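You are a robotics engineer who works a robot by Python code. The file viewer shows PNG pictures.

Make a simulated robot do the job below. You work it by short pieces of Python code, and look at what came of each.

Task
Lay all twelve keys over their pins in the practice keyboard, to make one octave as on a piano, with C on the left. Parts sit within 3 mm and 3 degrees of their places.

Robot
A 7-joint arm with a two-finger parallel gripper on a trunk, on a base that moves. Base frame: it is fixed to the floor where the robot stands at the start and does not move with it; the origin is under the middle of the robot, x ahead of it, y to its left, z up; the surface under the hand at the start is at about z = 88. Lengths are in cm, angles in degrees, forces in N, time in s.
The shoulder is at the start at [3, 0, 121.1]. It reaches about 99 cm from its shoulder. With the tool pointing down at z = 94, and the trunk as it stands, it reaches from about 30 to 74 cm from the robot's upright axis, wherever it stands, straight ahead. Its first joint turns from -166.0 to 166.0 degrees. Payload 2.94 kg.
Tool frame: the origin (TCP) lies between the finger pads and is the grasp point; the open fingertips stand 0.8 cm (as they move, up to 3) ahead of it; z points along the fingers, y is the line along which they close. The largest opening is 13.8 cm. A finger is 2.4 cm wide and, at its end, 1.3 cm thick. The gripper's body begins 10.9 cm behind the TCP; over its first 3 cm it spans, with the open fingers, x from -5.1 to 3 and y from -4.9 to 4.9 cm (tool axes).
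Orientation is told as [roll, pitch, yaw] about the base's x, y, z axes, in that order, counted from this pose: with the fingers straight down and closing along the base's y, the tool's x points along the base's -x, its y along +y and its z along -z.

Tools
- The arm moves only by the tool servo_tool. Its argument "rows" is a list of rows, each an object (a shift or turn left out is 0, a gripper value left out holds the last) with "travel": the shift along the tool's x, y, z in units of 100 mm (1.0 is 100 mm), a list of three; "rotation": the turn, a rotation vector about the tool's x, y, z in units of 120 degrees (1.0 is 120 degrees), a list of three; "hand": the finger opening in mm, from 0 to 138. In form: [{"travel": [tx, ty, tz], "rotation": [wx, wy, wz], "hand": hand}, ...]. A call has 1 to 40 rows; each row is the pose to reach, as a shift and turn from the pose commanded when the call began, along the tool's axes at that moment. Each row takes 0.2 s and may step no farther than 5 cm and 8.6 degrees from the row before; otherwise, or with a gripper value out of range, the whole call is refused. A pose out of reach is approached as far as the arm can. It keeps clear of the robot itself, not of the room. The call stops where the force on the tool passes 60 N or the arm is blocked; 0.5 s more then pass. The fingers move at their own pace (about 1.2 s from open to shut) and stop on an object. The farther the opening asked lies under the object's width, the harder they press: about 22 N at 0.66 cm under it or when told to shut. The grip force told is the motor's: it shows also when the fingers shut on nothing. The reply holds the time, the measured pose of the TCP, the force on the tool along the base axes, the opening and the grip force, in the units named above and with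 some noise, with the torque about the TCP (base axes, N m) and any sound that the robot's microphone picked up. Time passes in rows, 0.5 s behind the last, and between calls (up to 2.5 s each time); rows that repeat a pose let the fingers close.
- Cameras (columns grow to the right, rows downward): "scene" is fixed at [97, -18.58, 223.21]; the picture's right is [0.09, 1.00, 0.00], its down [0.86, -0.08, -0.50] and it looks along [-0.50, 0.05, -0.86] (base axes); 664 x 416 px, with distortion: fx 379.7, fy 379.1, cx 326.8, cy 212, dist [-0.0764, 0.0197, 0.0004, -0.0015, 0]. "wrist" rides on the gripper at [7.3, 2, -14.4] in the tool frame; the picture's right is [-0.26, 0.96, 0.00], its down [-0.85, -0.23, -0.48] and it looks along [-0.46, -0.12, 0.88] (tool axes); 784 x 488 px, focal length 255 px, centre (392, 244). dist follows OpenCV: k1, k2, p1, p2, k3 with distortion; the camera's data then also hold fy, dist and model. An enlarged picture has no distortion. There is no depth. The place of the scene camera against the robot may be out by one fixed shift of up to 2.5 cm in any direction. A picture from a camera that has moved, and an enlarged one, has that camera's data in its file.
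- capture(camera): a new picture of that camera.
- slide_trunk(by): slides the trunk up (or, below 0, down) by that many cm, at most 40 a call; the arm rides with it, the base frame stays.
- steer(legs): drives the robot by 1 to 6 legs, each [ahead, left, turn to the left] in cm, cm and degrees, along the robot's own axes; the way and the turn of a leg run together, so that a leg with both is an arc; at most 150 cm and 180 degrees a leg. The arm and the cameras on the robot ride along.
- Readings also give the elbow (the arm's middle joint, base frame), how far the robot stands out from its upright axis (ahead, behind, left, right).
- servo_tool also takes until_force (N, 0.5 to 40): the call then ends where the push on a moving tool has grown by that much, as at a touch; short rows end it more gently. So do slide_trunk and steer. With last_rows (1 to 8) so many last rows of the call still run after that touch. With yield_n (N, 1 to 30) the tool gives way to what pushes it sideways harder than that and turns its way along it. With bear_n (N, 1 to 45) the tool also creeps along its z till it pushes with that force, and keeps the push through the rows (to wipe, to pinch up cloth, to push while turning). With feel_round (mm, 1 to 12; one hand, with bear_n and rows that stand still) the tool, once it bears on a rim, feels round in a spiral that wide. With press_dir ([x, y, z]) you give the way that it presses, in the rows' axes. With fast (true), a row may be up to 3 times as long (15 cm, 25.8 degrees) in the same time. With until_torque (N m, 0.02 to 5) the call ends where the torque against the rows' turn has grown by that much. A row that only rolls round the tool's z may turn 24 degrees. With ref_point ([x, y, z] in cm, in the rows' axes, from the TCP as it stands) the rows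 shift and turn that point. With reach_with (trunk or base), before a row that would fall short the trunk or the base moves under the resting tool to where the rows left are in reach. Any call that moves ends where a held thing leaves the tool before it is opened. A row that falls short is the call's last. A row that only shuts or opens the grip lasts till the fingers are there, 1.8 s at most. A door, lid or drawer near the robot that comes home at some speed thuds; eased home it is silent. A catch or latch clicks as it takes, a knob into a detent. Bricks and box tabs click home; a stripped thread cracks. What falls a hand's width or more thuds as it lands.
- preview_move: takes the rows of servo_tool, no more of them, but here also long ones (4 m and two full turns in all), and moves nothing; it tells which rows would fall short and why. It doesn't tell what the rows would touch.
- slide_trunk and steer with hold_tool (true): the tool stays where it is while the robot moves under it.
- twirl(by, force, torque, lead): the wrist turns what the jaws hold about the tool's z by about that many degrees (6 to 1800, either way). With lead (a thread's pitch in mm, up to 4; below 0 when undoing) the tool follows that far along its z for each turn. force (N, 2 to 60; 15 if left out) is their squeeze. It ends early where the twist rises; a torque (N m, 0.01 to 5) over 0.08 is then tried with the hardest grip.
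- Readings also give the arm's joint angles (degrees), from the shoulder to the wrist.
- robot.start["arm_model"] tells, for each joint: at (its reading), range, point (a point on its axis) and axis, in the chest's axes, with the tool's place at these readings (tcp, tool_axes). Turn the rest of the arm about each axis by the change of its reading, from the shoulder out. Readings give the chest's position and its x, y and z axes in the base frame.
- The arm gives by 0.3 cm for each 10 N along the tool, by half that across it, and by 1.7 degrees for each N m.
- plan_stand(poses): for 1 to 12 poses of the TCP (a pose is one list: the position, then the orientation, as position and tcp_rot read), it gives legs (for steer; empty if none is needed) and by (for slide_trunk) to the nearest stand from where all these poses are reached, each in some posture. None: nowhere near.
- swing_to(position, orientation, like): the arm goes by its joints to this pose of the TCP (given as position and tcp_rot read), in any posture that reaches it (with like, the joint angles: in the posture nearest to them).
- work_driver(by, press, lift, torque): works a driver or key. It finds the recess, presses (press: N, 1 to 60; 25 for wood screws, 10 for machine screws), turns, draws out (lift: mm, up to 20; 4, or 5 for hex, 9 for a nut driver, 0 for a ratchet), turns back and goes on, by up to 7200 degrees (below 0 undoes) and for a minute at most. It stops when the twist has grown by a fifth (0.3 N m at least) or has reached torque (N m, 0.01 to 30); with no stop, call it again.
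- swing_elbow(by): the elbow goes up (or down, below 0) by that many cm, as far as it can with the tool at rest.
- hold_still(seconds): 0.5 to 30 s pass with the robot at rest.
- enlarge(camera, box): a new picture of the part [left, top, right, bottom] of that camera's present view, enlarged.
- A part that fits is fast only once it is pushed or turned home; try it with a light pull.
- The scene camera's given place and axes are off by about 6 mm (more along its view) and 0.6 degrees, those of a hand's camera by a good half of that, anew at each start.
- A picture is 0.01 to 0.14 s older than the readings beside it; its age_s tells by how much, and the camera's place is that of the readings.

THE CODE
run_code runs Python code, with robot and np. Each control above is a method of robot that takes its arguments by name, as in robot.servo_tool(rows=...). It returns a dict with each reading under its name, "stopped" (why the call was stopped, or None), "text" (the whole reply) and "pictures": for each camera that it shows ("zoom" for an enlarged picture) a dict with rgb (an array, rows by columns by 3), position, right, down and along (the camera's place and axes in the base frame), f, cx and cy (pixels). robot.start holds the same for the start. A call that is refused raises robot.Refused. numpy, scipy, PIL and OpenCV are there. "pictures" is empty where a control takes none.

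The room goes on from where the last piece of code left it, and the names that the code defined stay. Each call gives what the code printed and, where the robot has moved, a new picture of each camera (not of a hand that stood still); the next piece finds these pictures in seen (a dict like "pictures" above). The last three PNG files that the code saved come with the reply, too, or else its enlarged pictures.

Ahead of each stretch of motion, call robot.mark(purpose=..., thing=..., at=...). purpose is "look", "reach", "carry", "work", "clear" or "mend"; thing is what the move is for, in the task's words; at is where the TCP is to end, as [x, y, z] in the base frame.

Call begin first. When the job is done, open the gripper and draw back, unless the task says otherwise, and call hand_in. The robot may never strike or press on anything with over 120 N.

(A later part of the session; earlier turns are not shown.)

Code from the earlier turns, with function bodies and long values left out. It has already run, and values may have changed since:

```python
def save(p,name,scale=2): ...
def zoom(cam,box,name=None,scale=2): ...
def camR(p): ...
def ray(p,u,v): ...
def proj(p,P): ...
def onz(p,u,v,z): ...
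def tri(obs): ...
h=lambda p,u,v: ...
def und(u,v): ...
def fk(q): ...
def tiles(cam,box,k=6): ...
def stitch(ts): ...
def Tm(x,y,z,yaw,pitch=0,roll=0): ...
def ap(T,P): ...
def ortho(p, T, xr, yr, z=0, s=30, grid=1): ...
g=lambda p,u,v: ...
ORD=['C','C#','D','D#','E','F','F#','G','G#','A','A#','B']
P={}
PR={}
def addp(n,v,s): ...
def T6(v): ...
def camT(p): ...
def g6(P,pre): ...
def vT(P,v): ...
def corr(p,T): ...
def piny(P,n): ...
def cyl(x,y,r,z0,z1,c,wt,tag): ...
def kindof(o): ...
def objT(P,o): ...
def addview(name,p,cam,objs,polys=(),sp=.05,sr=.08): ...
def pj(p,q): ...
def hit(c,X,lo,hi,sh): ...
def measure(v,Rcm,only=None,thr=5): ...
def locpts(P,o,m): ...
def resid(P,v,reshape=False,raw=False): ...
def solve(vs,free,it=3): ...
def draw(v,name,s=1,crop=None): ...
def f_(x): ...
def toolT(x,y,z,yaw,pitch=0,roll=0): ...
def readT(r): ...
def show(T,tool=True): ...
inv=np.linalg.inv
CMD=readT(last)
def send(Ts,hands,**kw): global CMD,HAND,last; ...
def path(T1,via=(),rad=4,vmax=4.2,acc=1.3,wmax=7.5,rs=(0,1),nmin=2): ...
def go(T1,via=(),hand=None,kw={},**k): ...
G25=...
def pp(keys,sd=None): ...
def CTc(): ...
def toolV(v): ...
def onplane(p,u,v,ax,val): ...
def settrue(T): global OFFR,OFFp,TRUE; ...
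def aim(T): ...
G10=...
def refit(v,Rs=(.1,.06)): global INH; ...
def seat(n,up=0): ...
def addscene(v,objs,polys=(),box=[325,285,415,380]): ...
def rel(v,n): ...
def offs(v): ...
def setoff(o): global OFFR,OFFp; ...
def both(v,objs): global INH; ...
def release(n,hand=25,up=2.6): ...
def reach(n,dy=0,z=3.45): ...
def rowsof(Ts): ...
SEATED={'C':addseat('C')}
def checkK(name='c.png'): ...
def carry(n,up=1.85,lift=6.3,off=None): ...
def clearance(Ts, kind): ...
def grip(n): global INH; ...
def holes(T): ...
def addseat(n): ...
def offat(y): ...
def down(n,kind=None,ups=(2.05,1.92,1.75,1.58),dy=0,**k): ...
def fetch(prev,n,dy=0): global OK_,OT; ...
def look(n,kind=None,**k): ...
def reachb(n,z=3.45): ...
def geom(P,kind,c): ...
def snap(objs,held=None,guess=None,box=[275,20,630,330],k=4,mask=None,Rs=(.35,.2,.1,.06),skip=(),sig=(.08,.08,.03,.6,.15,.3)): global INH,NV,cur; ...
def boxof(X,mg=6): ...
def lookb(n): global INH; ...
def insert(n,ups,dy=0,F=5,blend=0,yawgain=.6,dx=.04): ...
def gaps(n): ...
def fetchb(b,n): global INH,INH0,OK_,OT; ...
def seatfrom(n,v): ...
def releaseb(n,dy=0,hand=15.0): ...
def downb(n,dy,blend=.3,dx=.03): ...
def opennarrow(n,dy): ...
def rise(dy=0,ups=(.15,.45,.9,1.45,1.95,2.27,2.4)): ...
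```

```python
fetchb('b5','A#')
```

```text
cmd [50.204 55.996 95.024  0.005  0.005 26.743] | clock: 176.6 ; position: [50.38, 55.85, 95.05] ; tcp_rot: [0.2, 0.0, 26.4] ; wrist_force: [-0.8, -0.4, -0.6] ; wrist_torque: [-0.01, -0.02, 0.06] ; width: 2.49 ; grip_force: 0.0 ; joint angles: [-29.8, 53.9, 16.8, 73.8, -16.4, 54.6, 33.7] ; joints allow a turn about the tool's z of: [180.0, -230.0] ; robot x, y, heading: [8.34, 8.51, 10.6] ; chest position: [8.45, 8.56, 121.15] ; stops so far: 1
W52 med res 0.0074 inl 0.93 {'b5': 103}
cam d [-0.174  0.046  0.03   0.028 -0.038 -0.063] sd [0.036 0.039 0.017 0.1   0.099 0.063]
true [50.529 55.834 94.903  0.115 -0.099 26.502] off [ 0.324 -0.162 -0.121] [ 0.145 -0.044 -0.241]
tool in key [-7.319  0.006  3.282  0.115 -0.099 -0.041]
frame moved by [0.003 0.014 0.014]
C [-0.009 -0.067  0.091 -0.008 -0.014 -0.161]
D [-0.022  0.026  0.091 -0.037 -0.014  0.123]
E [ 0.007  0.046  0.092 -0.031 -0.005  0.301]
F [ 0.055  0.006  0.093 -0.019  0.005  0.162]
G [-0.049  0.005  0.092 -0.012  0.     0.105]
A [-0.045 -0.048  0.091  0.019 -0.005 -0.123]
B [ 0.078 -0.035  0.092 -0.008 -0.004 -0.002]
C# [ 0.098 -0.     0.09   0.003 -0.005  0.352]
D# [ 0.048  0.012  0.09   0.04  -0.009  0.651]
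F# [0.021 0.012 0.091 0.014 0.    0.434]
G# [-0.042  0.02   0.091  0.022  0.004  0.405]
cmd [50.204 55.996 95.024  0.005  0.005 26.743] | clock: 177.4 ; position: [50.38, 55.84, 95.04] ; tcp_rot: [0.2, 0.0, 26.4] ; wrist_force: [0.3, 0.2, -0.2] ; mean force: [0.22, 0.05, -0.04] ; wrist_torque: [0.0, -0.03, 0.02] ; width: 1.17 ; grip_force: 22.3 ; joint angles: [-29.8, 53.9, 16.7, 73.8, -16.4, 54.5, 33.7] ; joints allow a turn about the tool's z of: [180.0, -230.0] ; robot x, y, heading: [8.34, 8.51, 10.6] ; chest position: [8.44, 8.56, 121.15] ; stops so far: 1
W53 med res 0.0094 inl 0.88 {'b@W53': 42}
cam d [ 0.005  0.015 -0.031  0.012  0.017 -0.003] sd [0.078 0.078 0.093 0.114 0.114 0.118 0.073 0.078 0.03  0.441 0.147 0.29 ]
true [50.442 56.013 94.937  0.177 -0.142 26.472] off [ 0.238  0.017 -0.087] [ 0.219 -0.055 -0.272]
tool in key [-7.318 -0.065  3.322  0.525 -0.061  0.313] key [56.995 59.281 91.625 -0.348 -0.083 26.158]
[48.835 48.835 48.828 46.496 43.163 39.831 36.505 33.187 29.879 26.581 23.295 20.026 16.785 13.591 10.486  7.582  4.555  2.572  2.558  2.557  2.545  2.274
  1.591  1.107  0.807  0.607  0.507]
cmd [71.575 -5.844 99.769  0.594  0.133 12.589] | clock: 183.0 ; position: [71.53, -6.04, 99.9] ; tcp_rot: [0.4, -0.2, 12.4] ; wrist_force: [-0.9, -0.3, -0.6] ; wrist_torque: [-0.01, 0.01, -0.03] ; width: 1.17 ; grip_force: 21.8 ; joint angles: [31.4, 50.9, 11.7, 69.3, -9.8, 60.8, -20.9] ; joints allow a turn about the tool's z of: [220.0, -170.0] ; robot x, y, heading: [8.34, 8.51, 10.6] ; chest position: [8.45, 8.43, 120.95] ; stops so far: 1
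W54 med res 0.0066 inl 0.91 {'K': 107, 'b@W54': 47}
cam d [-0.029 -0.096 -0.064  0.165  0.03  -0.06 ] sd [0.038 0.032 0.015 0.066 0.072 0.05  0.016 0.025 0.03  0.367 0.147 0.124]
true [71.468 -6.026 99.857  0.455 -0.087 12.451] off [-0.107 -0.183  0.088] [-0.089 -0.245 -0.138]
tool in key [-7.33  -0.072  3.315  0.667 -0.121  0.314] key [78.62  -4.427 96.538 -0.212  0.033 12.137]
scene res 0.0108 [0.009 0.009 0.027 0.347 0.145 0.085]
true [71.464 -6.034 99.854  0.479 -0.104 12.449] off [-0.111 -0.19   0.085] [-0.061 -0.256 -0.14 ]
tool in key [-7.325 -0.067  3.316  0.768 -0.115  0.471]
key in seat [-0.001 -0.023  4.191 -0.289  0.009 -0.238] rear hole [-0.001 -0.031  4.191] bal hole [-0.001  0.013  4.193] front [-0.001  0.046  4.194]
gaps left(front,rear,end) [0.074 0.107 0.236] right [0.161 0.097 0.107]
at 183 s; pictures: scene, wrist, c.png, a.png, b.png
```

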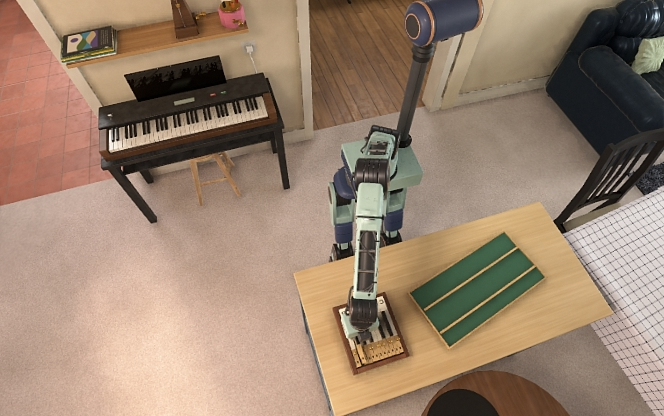

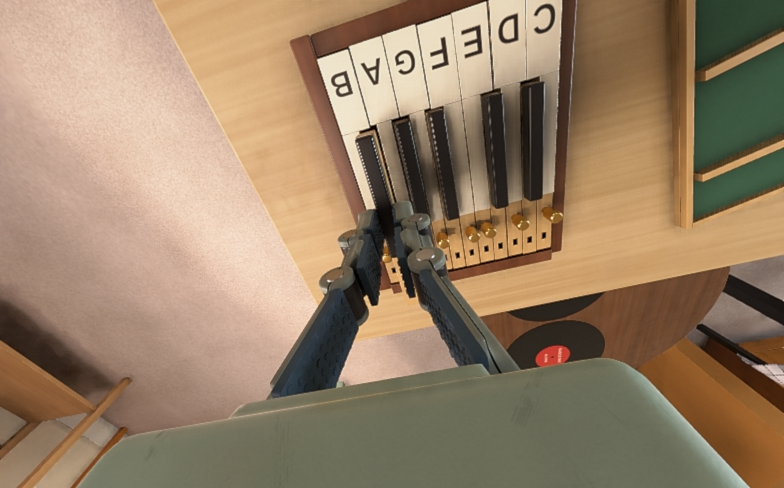

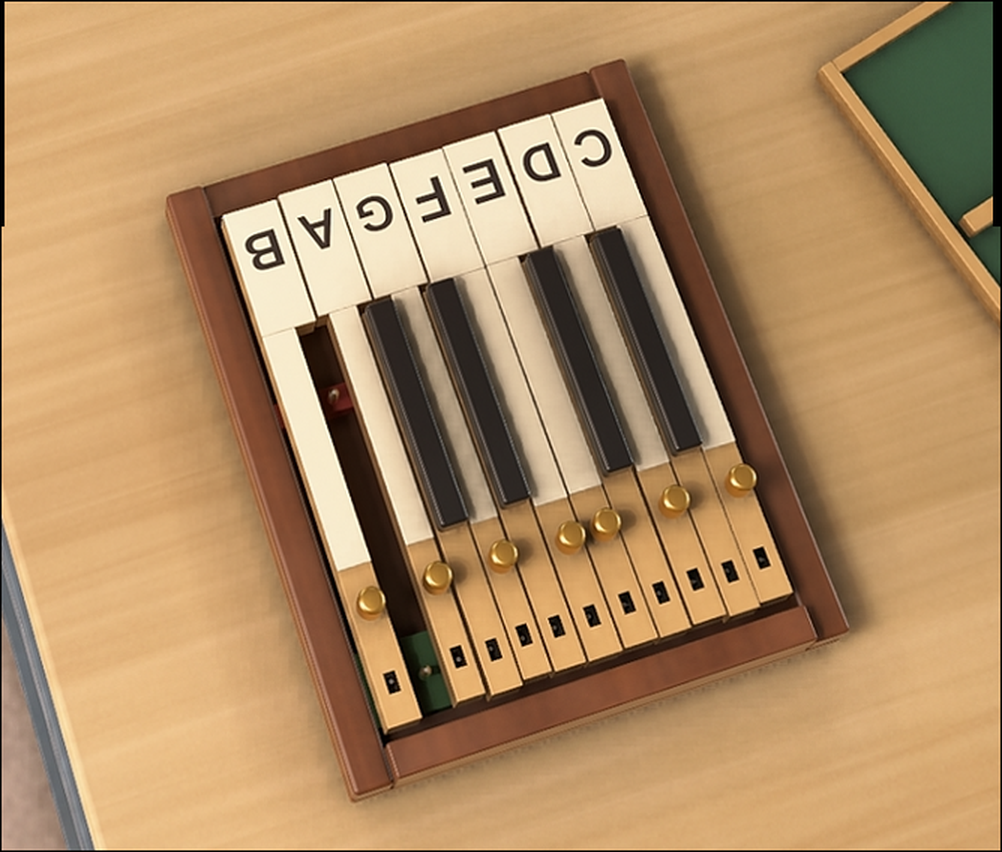

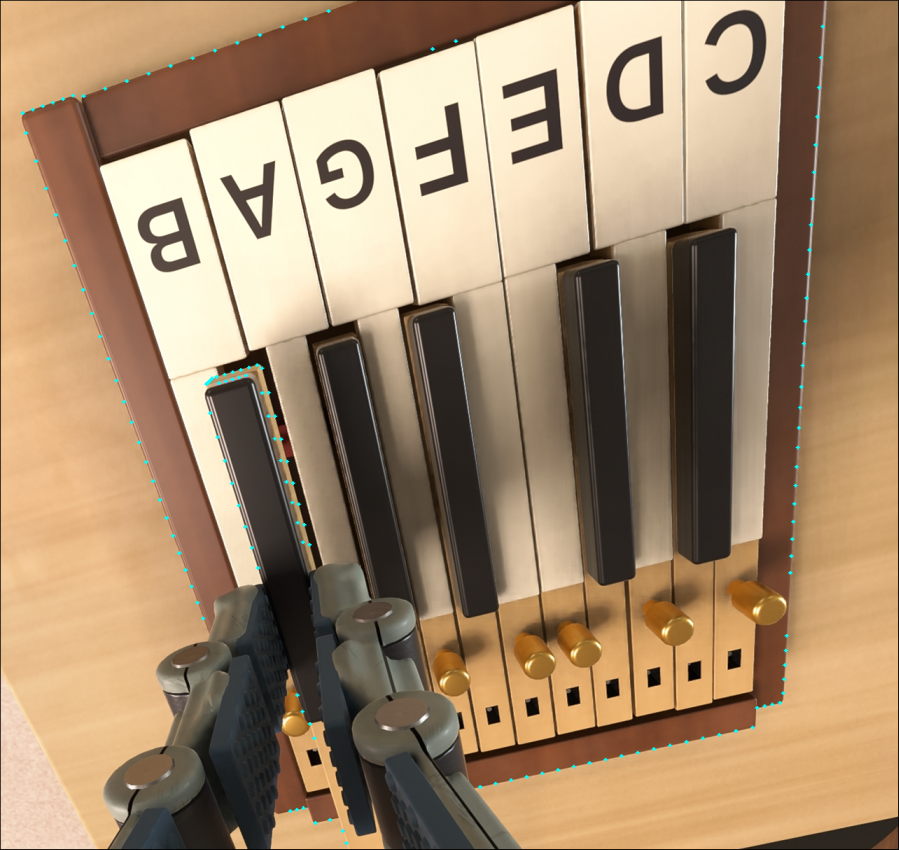

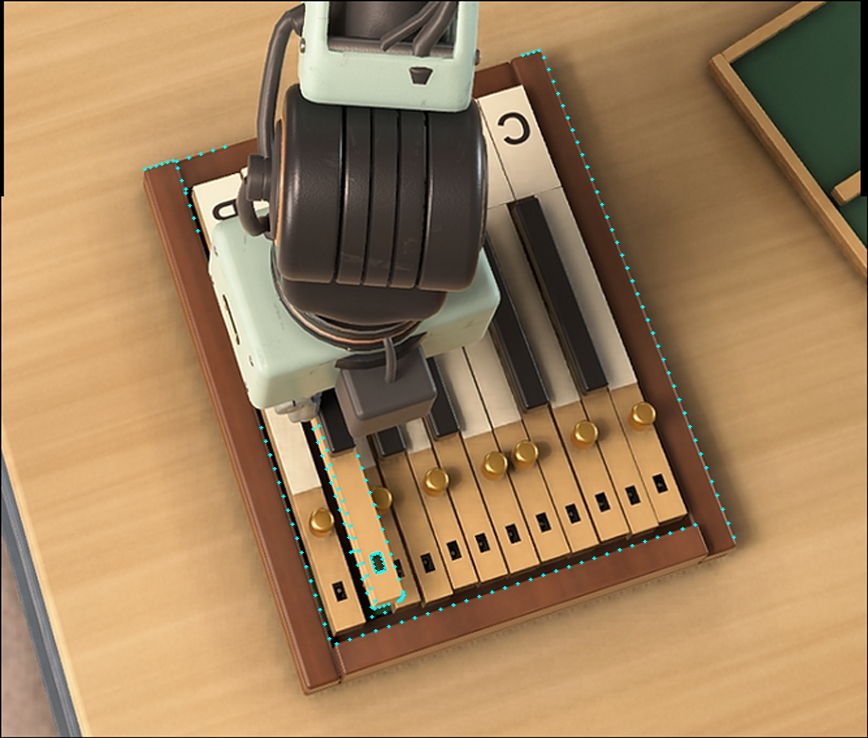

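```python
downb('A#',-.03,blend=.2,dx=.04)
```

```text
cmd [71.619 -5.858 97.582  0.595  0.133 12.732] | clock: 184.7 ; position: [71.57, -5.9, 97.68] ; tcp_rot: [0.4, -0.2, 12.4] ; wrist_force: [0.2, 1.0, -0.5] ; wrist_torque: [0.0, -0.02, -0.01] ; width: 1.17 ; grip_force: 21.6 ; joint angles: [31.2, 52.7, 11.4, 69.4, -10.0, 58.8, -20.8] ; joints allow a turn about the tool's z of: [220.0, -170.0] ; robot x, y, heading: [8.34, 8.51, 10.6] ; chest position: [8.45, 8.43, 120.95] ; stops so far: 1
W55 med res 0.0052 inl 0.94 {'K': 92, 'b@W55': 51}
cam d [-0.    -0.013 -0.138  0.158  0.018 -0.013] sd [0.035 0.03  0.013 0.063 0.069 0.049 0.014 0.018 0.029 0.363 0.147 0.091]
true [71.604 -5.996 97.755  0.473 -0.122 12.441] off [-0.015 -0.138  0.173] [-0.064 -0.275 -0.291]
tool in key [-7.318 -0.064  3.315  0.727 -0.085  0.439] key [78.754 -4.426 94.445 -0.254 -0.039 12.002]
scene res 0.0103 [0.008 0.008 0.026 0.345 0.145 0.073]
true [71.605 -5.996 97.755  0.475 -0.119 12.441] off [-0.014 -0.138  0.173] [-0.062 -0.272 -0.29 ]
tool in key [-7.321 -0.065  3.318  0.765 -0.081  0.435]
key in seat [ 0.144 -0.015  2.097 -0.291 -0.04  -0.209] rear hole [ 0.145 -0.023  2.097] bal hole [0.145 0.016 2.09 ] front [0.145 0.045 2.084]
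gaps left(front,rear,end) [0.073 0.099 0.381] right [0.163 0.106 0.253]
cmd [71.523 -5.912 95.549  0.595  0.132 12.857] | clock: 186.8 ; position: [71.54, -5.98, 95.81] ; tcp_rot: [0.5, 0.0, 12.6] ; wrist_force: [1.7, 0.2, 4.5] ; wrist_torque: [-0.04, 0.07, 0.0] ; width: 1.17 ; grip_force: 22.2 ; joint angles: [31.2, 54.3, 11.2, 70.0, -10.2, 56.9, -21.0] ; joints allow a turn about the tool's z of: [220.0, -170.0] ; robot x, y, heading: [8.34, 8.51, 10.6] ; chest position: [8.43, 8.44, 120.96] ; stops so far: 1
W56 med res 0.0033 inl 0.95 {'K': 91, 'b@W56': 30}
cam d [-0.067 -0.045 -0.044  0.12  -0.023  0.05 ] sd [0.029 0.026 0.01  0.056 0.062 0.044 0.016 0.016 0.024 0.543 0.148 0.106]
true [71.373 -6.079 95.738  0.509  0.1   12.715] off [-0.15  -0.167  0.188] [-0.077 -0.05  -0.143]
tool in key [-7.359 -0.078  3.319  0.933 -0.037  0.407] key [78.544 -4.46  92.401 -0.424  0.134 12.308]
scene res 0.0107 [0.01  0.009 0.023 0.54  0.148 0.088]
true [71.37  -6.081 95.736  0.518  0.092 12.716] off [-0.152 -0.169  0.187] [-0.067 -0.057 -0.141]
tool in key [-7.33  -0.072  3.308  0.902 -0.036  0.343]
key in seat [-0.104  0.     0.066 -0.385  0.126  0.158] rear hole [-0.108 -0.01   0.067] bal hole [-0.108 -0.04   0.09 ] front [-0.108 -0.061  0.107]
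gaps left(front,rear,end) [0.147 0.078 0.124] right [0.091 0.129 0.004]
at 187 s; pictures: scene, wrist, a.png, b.png
```

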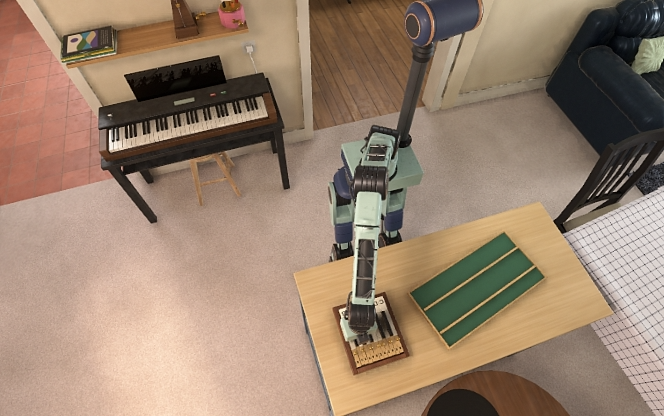

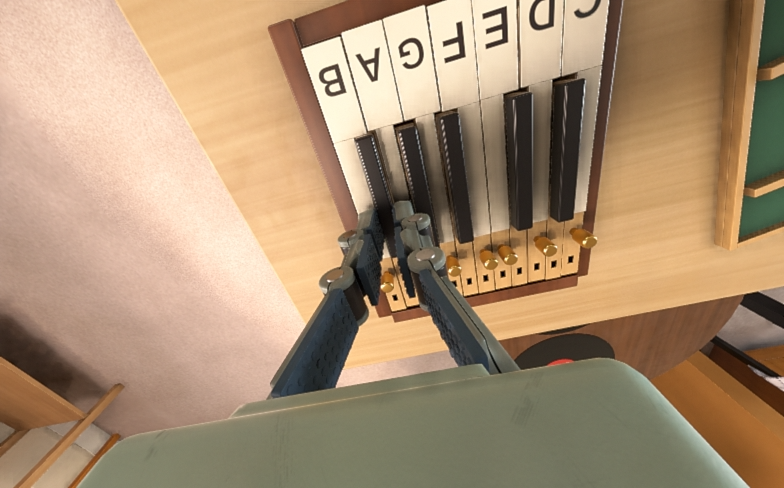

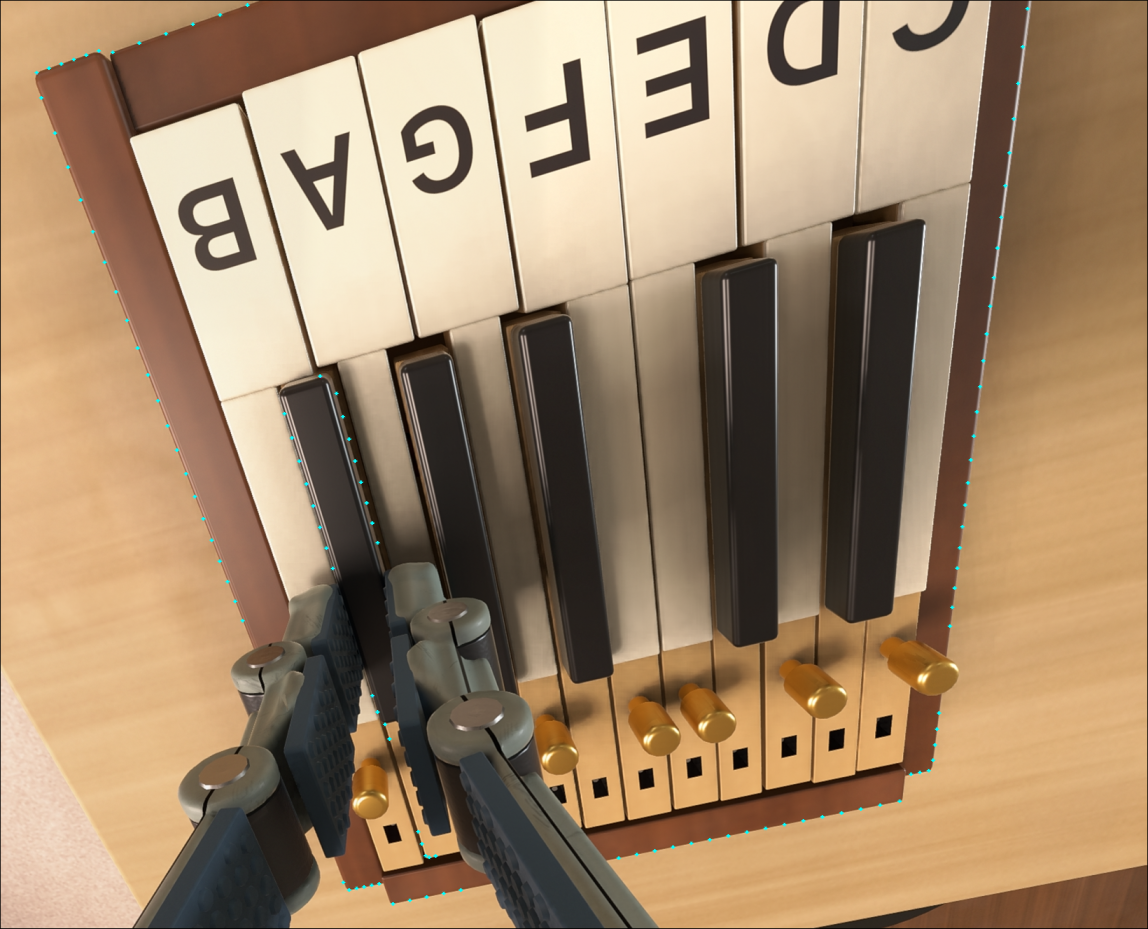

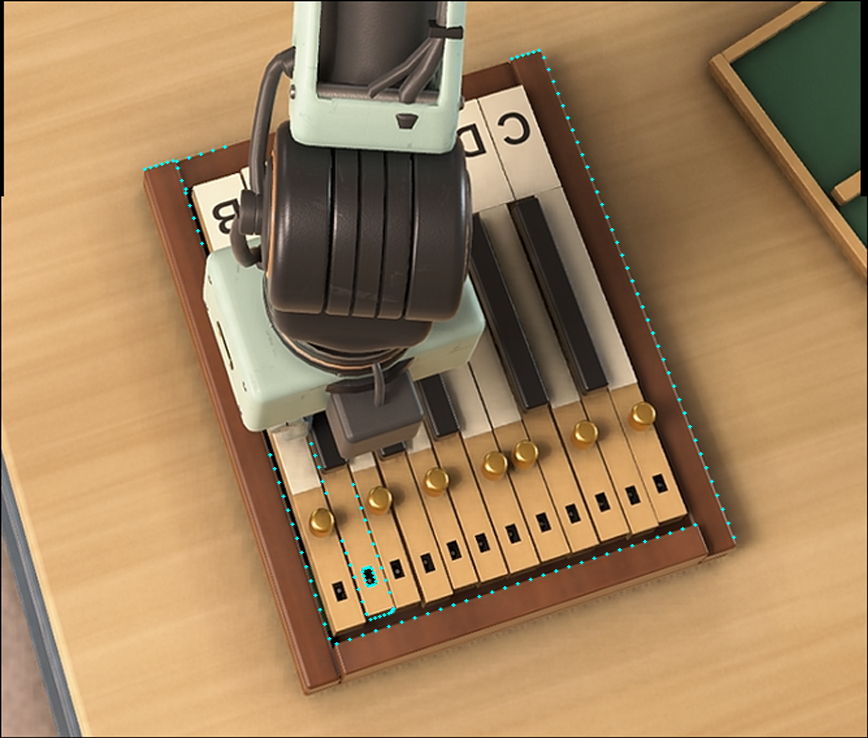

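```python
T0=CMD@Tm(-.04,-.055,-.09,0)
Tend=toolT(60,-1,114,12)
robot.mark(purpose='clear',thing='A# key',at=Tend[:3,3].tolist())
seatfrom('A#',cur)
r=send([T0,T0],[0,15.2])
fz=zoom('wrist',[335,165,465,246],'a.png',1.4)
objs=['K']+list(SEATED.values());X=ap(objT(P,'K'),[[x,y,z] for x in (-20.3,3.3) for y in (-10,10) for z in (0,1.4)])
v=snap(objs,box=boxof(X),skip=list(SEATED.values()),mask=G10+G25[:2]);print('pads centre in seat',ap(inv(seat('A#'))@TRUE,[0,0,2.5]))
```

```text
cmd [71.575 -5.958 95.639  0.595  0.132 12.857] | clock: 187.7 ; position: [71.45, -5.95, 95.69] ; tcp_rot: [0.5, 0.0, 12.7] ; wrist_force: [0.6, 0.8, -0.6] ; wrist_torque: [-0.02, -0.01, -0.02] ; width: 1.45 ; grip_force: 0.0 ; joint angles: [31.2, 54.4, 11.1, 70.0, -10.3, 56.8, -21.0] ; joints allow a turn about the tool's z of: [220.0, -170.0] ; robot x, y, heading: [8.34, 8.51, 10.6] ; chest position: [8.45, 8.43, 120.95] ; stops so far: 1
W57 med res 0.0029 inl 0.98 {'K': 88}
cam d [ 0.076 -0.031 -0.028  0.051 -0.079 -0.002] sd [0.03  0.026 0.011 0.057 0.063 0.045]
true [71.346 -6.107 95.595  0.593  0.133 12.722] off [-0.229 -0.15  -0.043] [-0.002 -0.    -0.135]
pads centre in seat [-7.462 -0.064  0.75 ]
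at 188 s; pictures: scene, wrist, a.png
```

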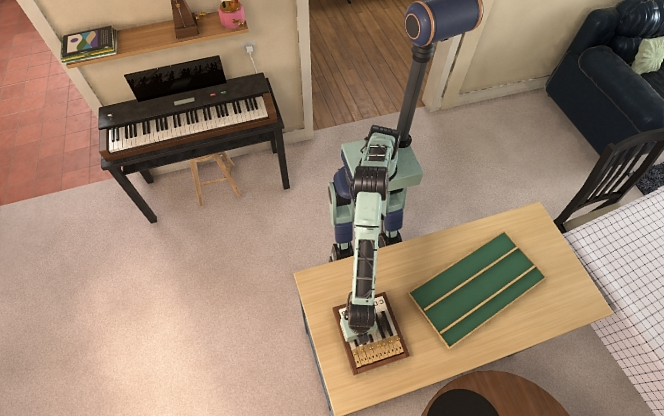

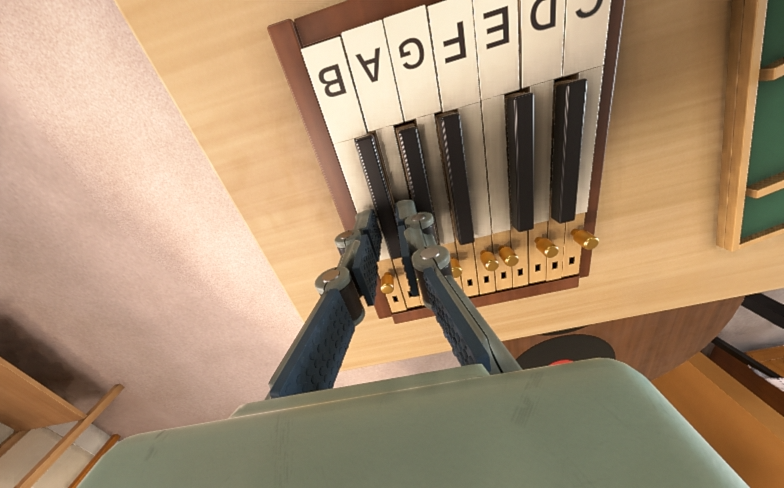

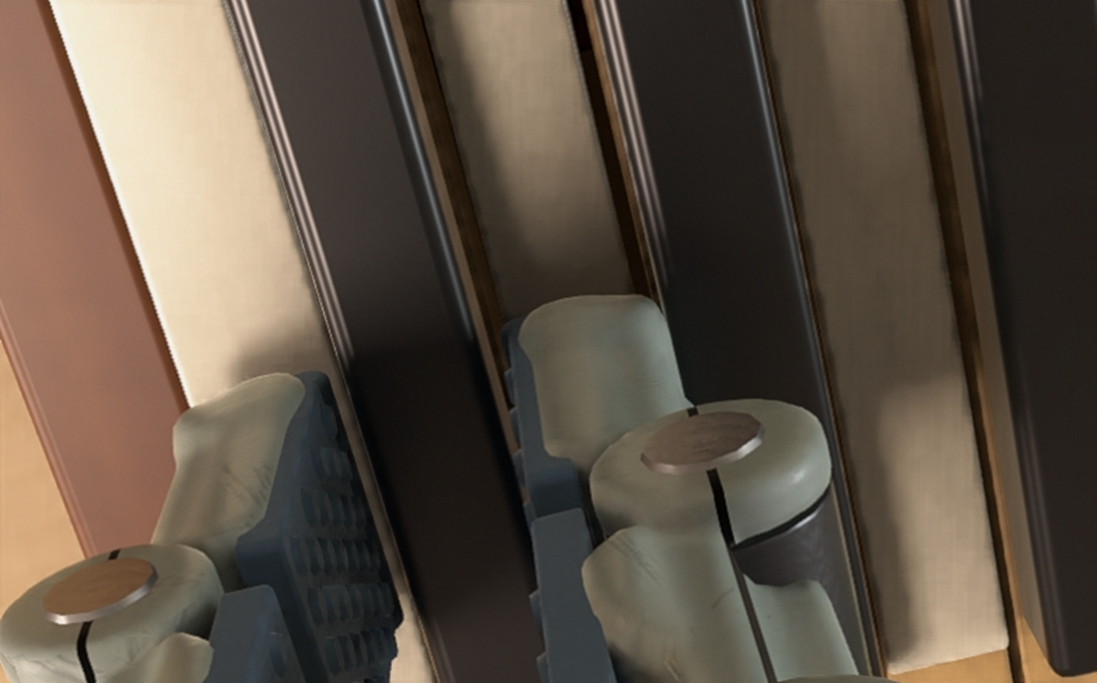

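```python
Tend=toolT(54,-3,111,12.8)
robot.mark(purpose='clear',thing='practice keyboard',at=Tend[:3,3].tolist())
C0=CMD.copy();Ts=[]
for u in (.15,.45,.9,1.5,2.3):
    T=C0@Tm(0,-.05,0,0);T[2,3]+=u;Ts.append(T)
CMD=Ts[-1].copy();Tend[:3,:3]=C0[:3,:3]
Ts2=path(Tend,[CMD[:3,3]+[0,0,8]],rad=6,vmax=3,acc=1.0)[1:];CMD=C0
r=send(Ts+Ts2,[None]*len(Ts)+[100]*len(Ts2))
checkK('c.png')
X=ap(objT(P,'K'),[[x,y,z] for x in (-20.3,3.3) for y in (-10,10) for z in (-2,3)])
pf=stitch(tiles('wrist',boxof(X),5));save(pf,'a.png',1.2)
```

```text
cmd [ 54.     -3.    111.      0.595   0.132  12.857] | clock: 191.4 ; position: [53.89, -3.22, 111.16] ; tcp_rot: [0.4, 0.0, 12.6] ; wrist_force: [0.3, 1.0, 0.3] ; wrist_torque: [0.02, 0.0, -0.01] ; width: 9.97 ; grip_force: 0.1 ; joint angles: [37.9, 16.3, 12.9, 107.3, -3.8, 57.1, -25.5] ; joints allow a turn about the tool's z of: [210.0, -200.0] ; robot x, y, heading: [8.35, 8.51, 10.6] ; chest position: [8.45, 8.43, 120.95] ; stops so far: 1
frame moved by [0.003 0.011 0.006]
C [-0.01  -0.065  0.091 -0.004 -0.014 -0.157]
D [-0.022  0.029  0.091 -0.035 -0.014  0.13 ]
E [ 0.008  0.049  0.092 -0.031 -0.006  0.304]
F [ 0.056  0.008  0.093 -0.02   0.006  0.166]
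G [-0.048  0.008  0.092 -0.006 -0.002  0.106]
A [-0.043 -0.044  0.091 -0.014 -0.004 -0.1  ]
B [ 0.081 -0.036  0.092  0.034 -0.003  0.015]
C# [ 0.097  0.002  0.09   0.004 -0.005  0.355]
D# [ 0.048  0.015  0.09   0.04  -0.009  0.66 ]
F# [0.022 0.015 0.091 0.013 0.    0.451]
G# [-0.04   0.023  0.091  0.034  0.003  0.5  ]
A# [-0.109 -0.011  0.091 -0.019  0.001  0.233]
at 191 s; pictures: scene, wrist, c.png, a.png
```

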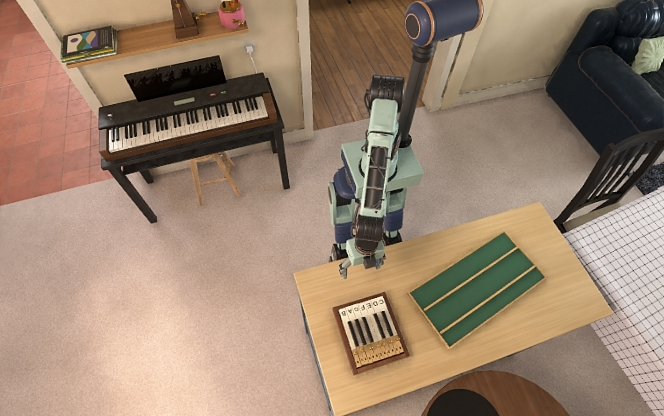

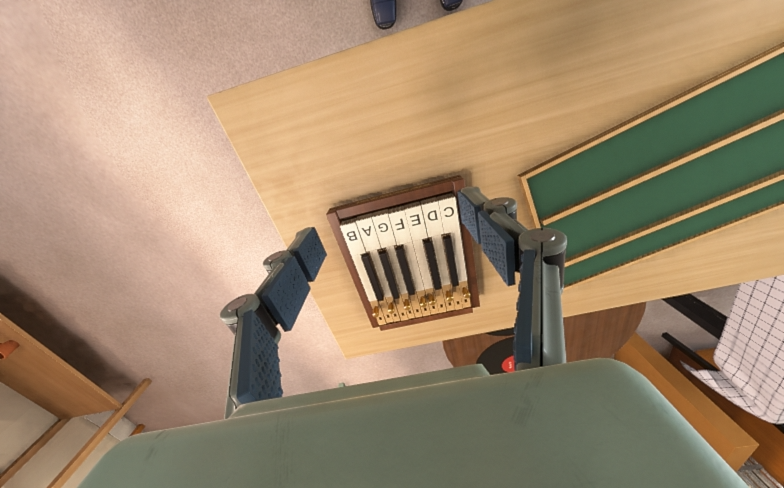

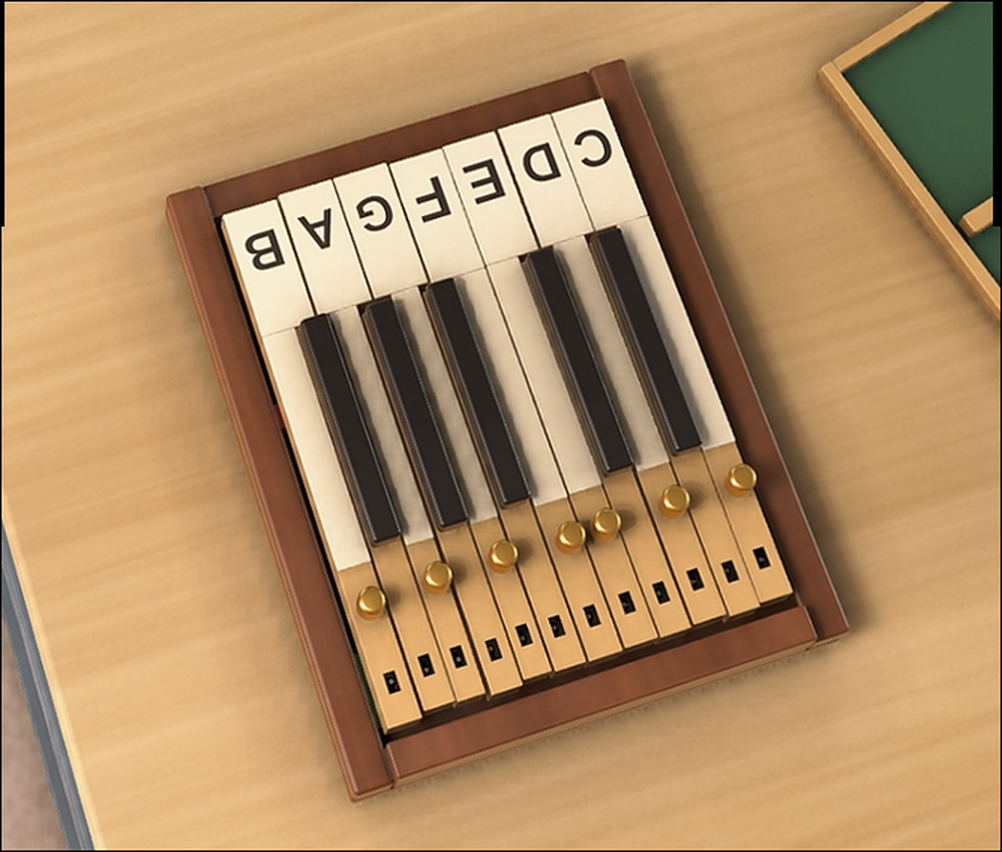

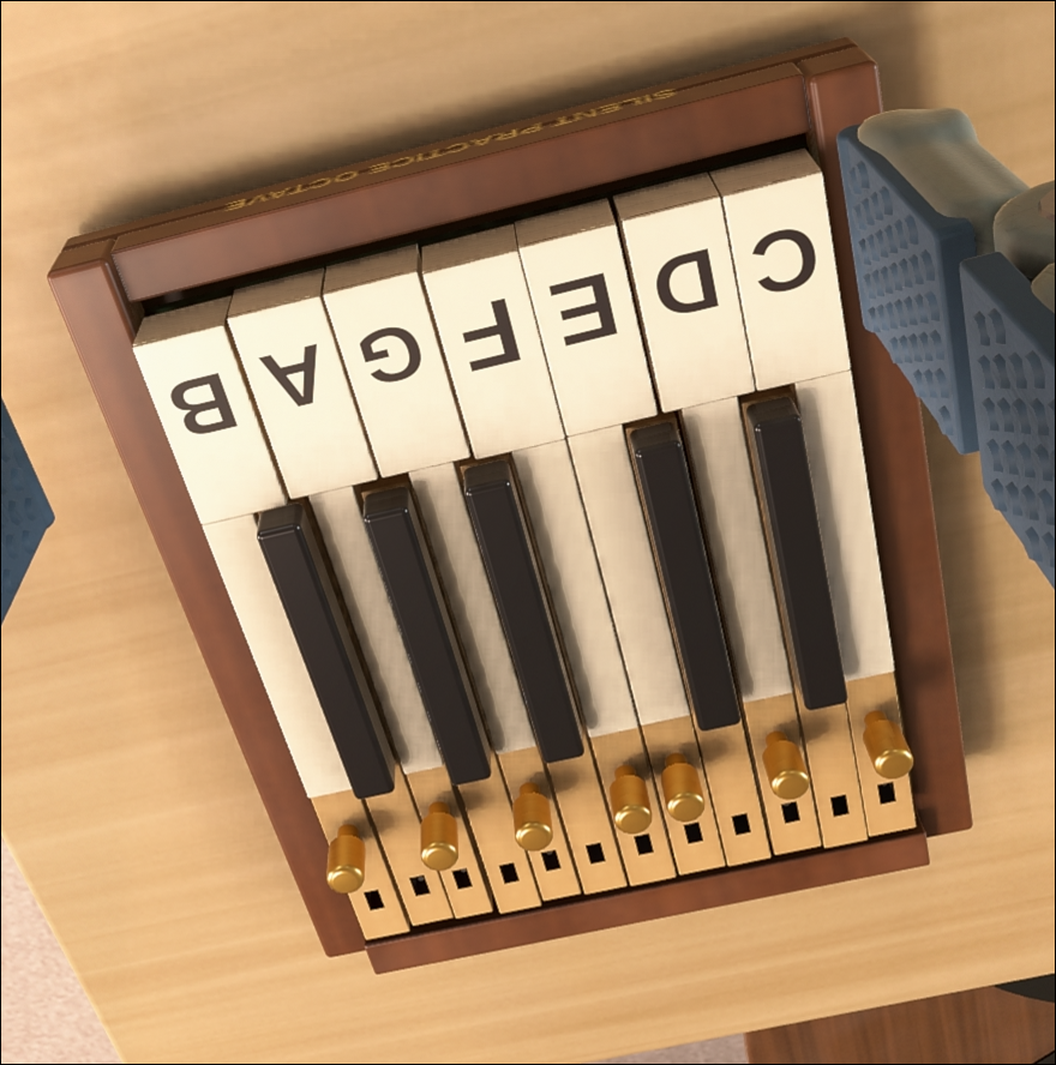

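```python
objs=['K']+list(SEATED.values())
vf=addview('WF',pf,'wrist',objs,[[(455,186),(484,182),(520,200),(520,290),(458,228)]],.15,.15)
for R in (.4,.2,.1):
    measure(vf,R,only=['K']);solve([vf],['WF.d%d'%i for i in range(6)],2)
sf=addview('SF',stitch(tiles('scene',[325,285,415,380])),'scene',objs)
P[SEATED['G#']+'.0']=.08
fr=['WF.d%d'%i for i in range(6)]
for o in SEATED.values():
    for i,s in enumerate((.3,.3,.3,1.5,1.5,1.5)): PR[o+'.%d'%i]=(0,s);fr.append(o+'.%d'%i)
for R in (.1,.07,.05):
    measure(vf,R);measure(sf,R);sd=solve([vf,sf],fr,2)
for n in ORD: print(n,show(inv(seat(n,.07))@objT(P,SEATED[n]),False))
```

```text
C [-0.006 -0.055  0.025 -0.111 -0.067 -0.142]
C# [ 0.104  0.012  0.027 -0.299 -0.01   0.297]
D [-0.019  0.035  0.025 -0.637 -0.068  0.068]
D# [ 0.054  0.026  0.024  0.063 -0.01   0.649]
E [ 0.009  0.056  0.023 -0.025 -0.06   0.294]
F [ 0.057  0.019  0.023 -0.118 -0.056  0.018]
F# [0.028 0.023 0.027 0.475 0.035 0.402]
G [-0.044  0.018  0.024  0.131 -0.061  0.084]
G# [ 0.114  0.03   0.022  0.389 -0.131  0.197]
A [-0.039 -0.035  0.026  0.102 -0.066 -0.125]
A# [-0.103  0.002  0.023 -1.385 -0.2    0.411]
B [ 0.083 -0.026  0.026  0.29  -0.038  0.04 ]
at 191 s; pictures: 647_zoom.png, 648_zoom.png
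```

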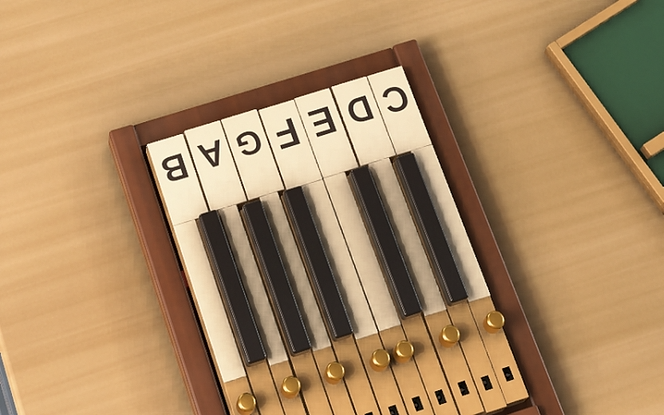

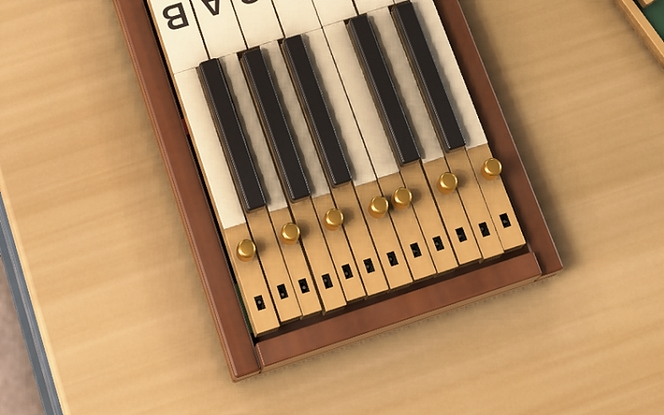

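Request:
hand_in()

```text
Handed in.
```

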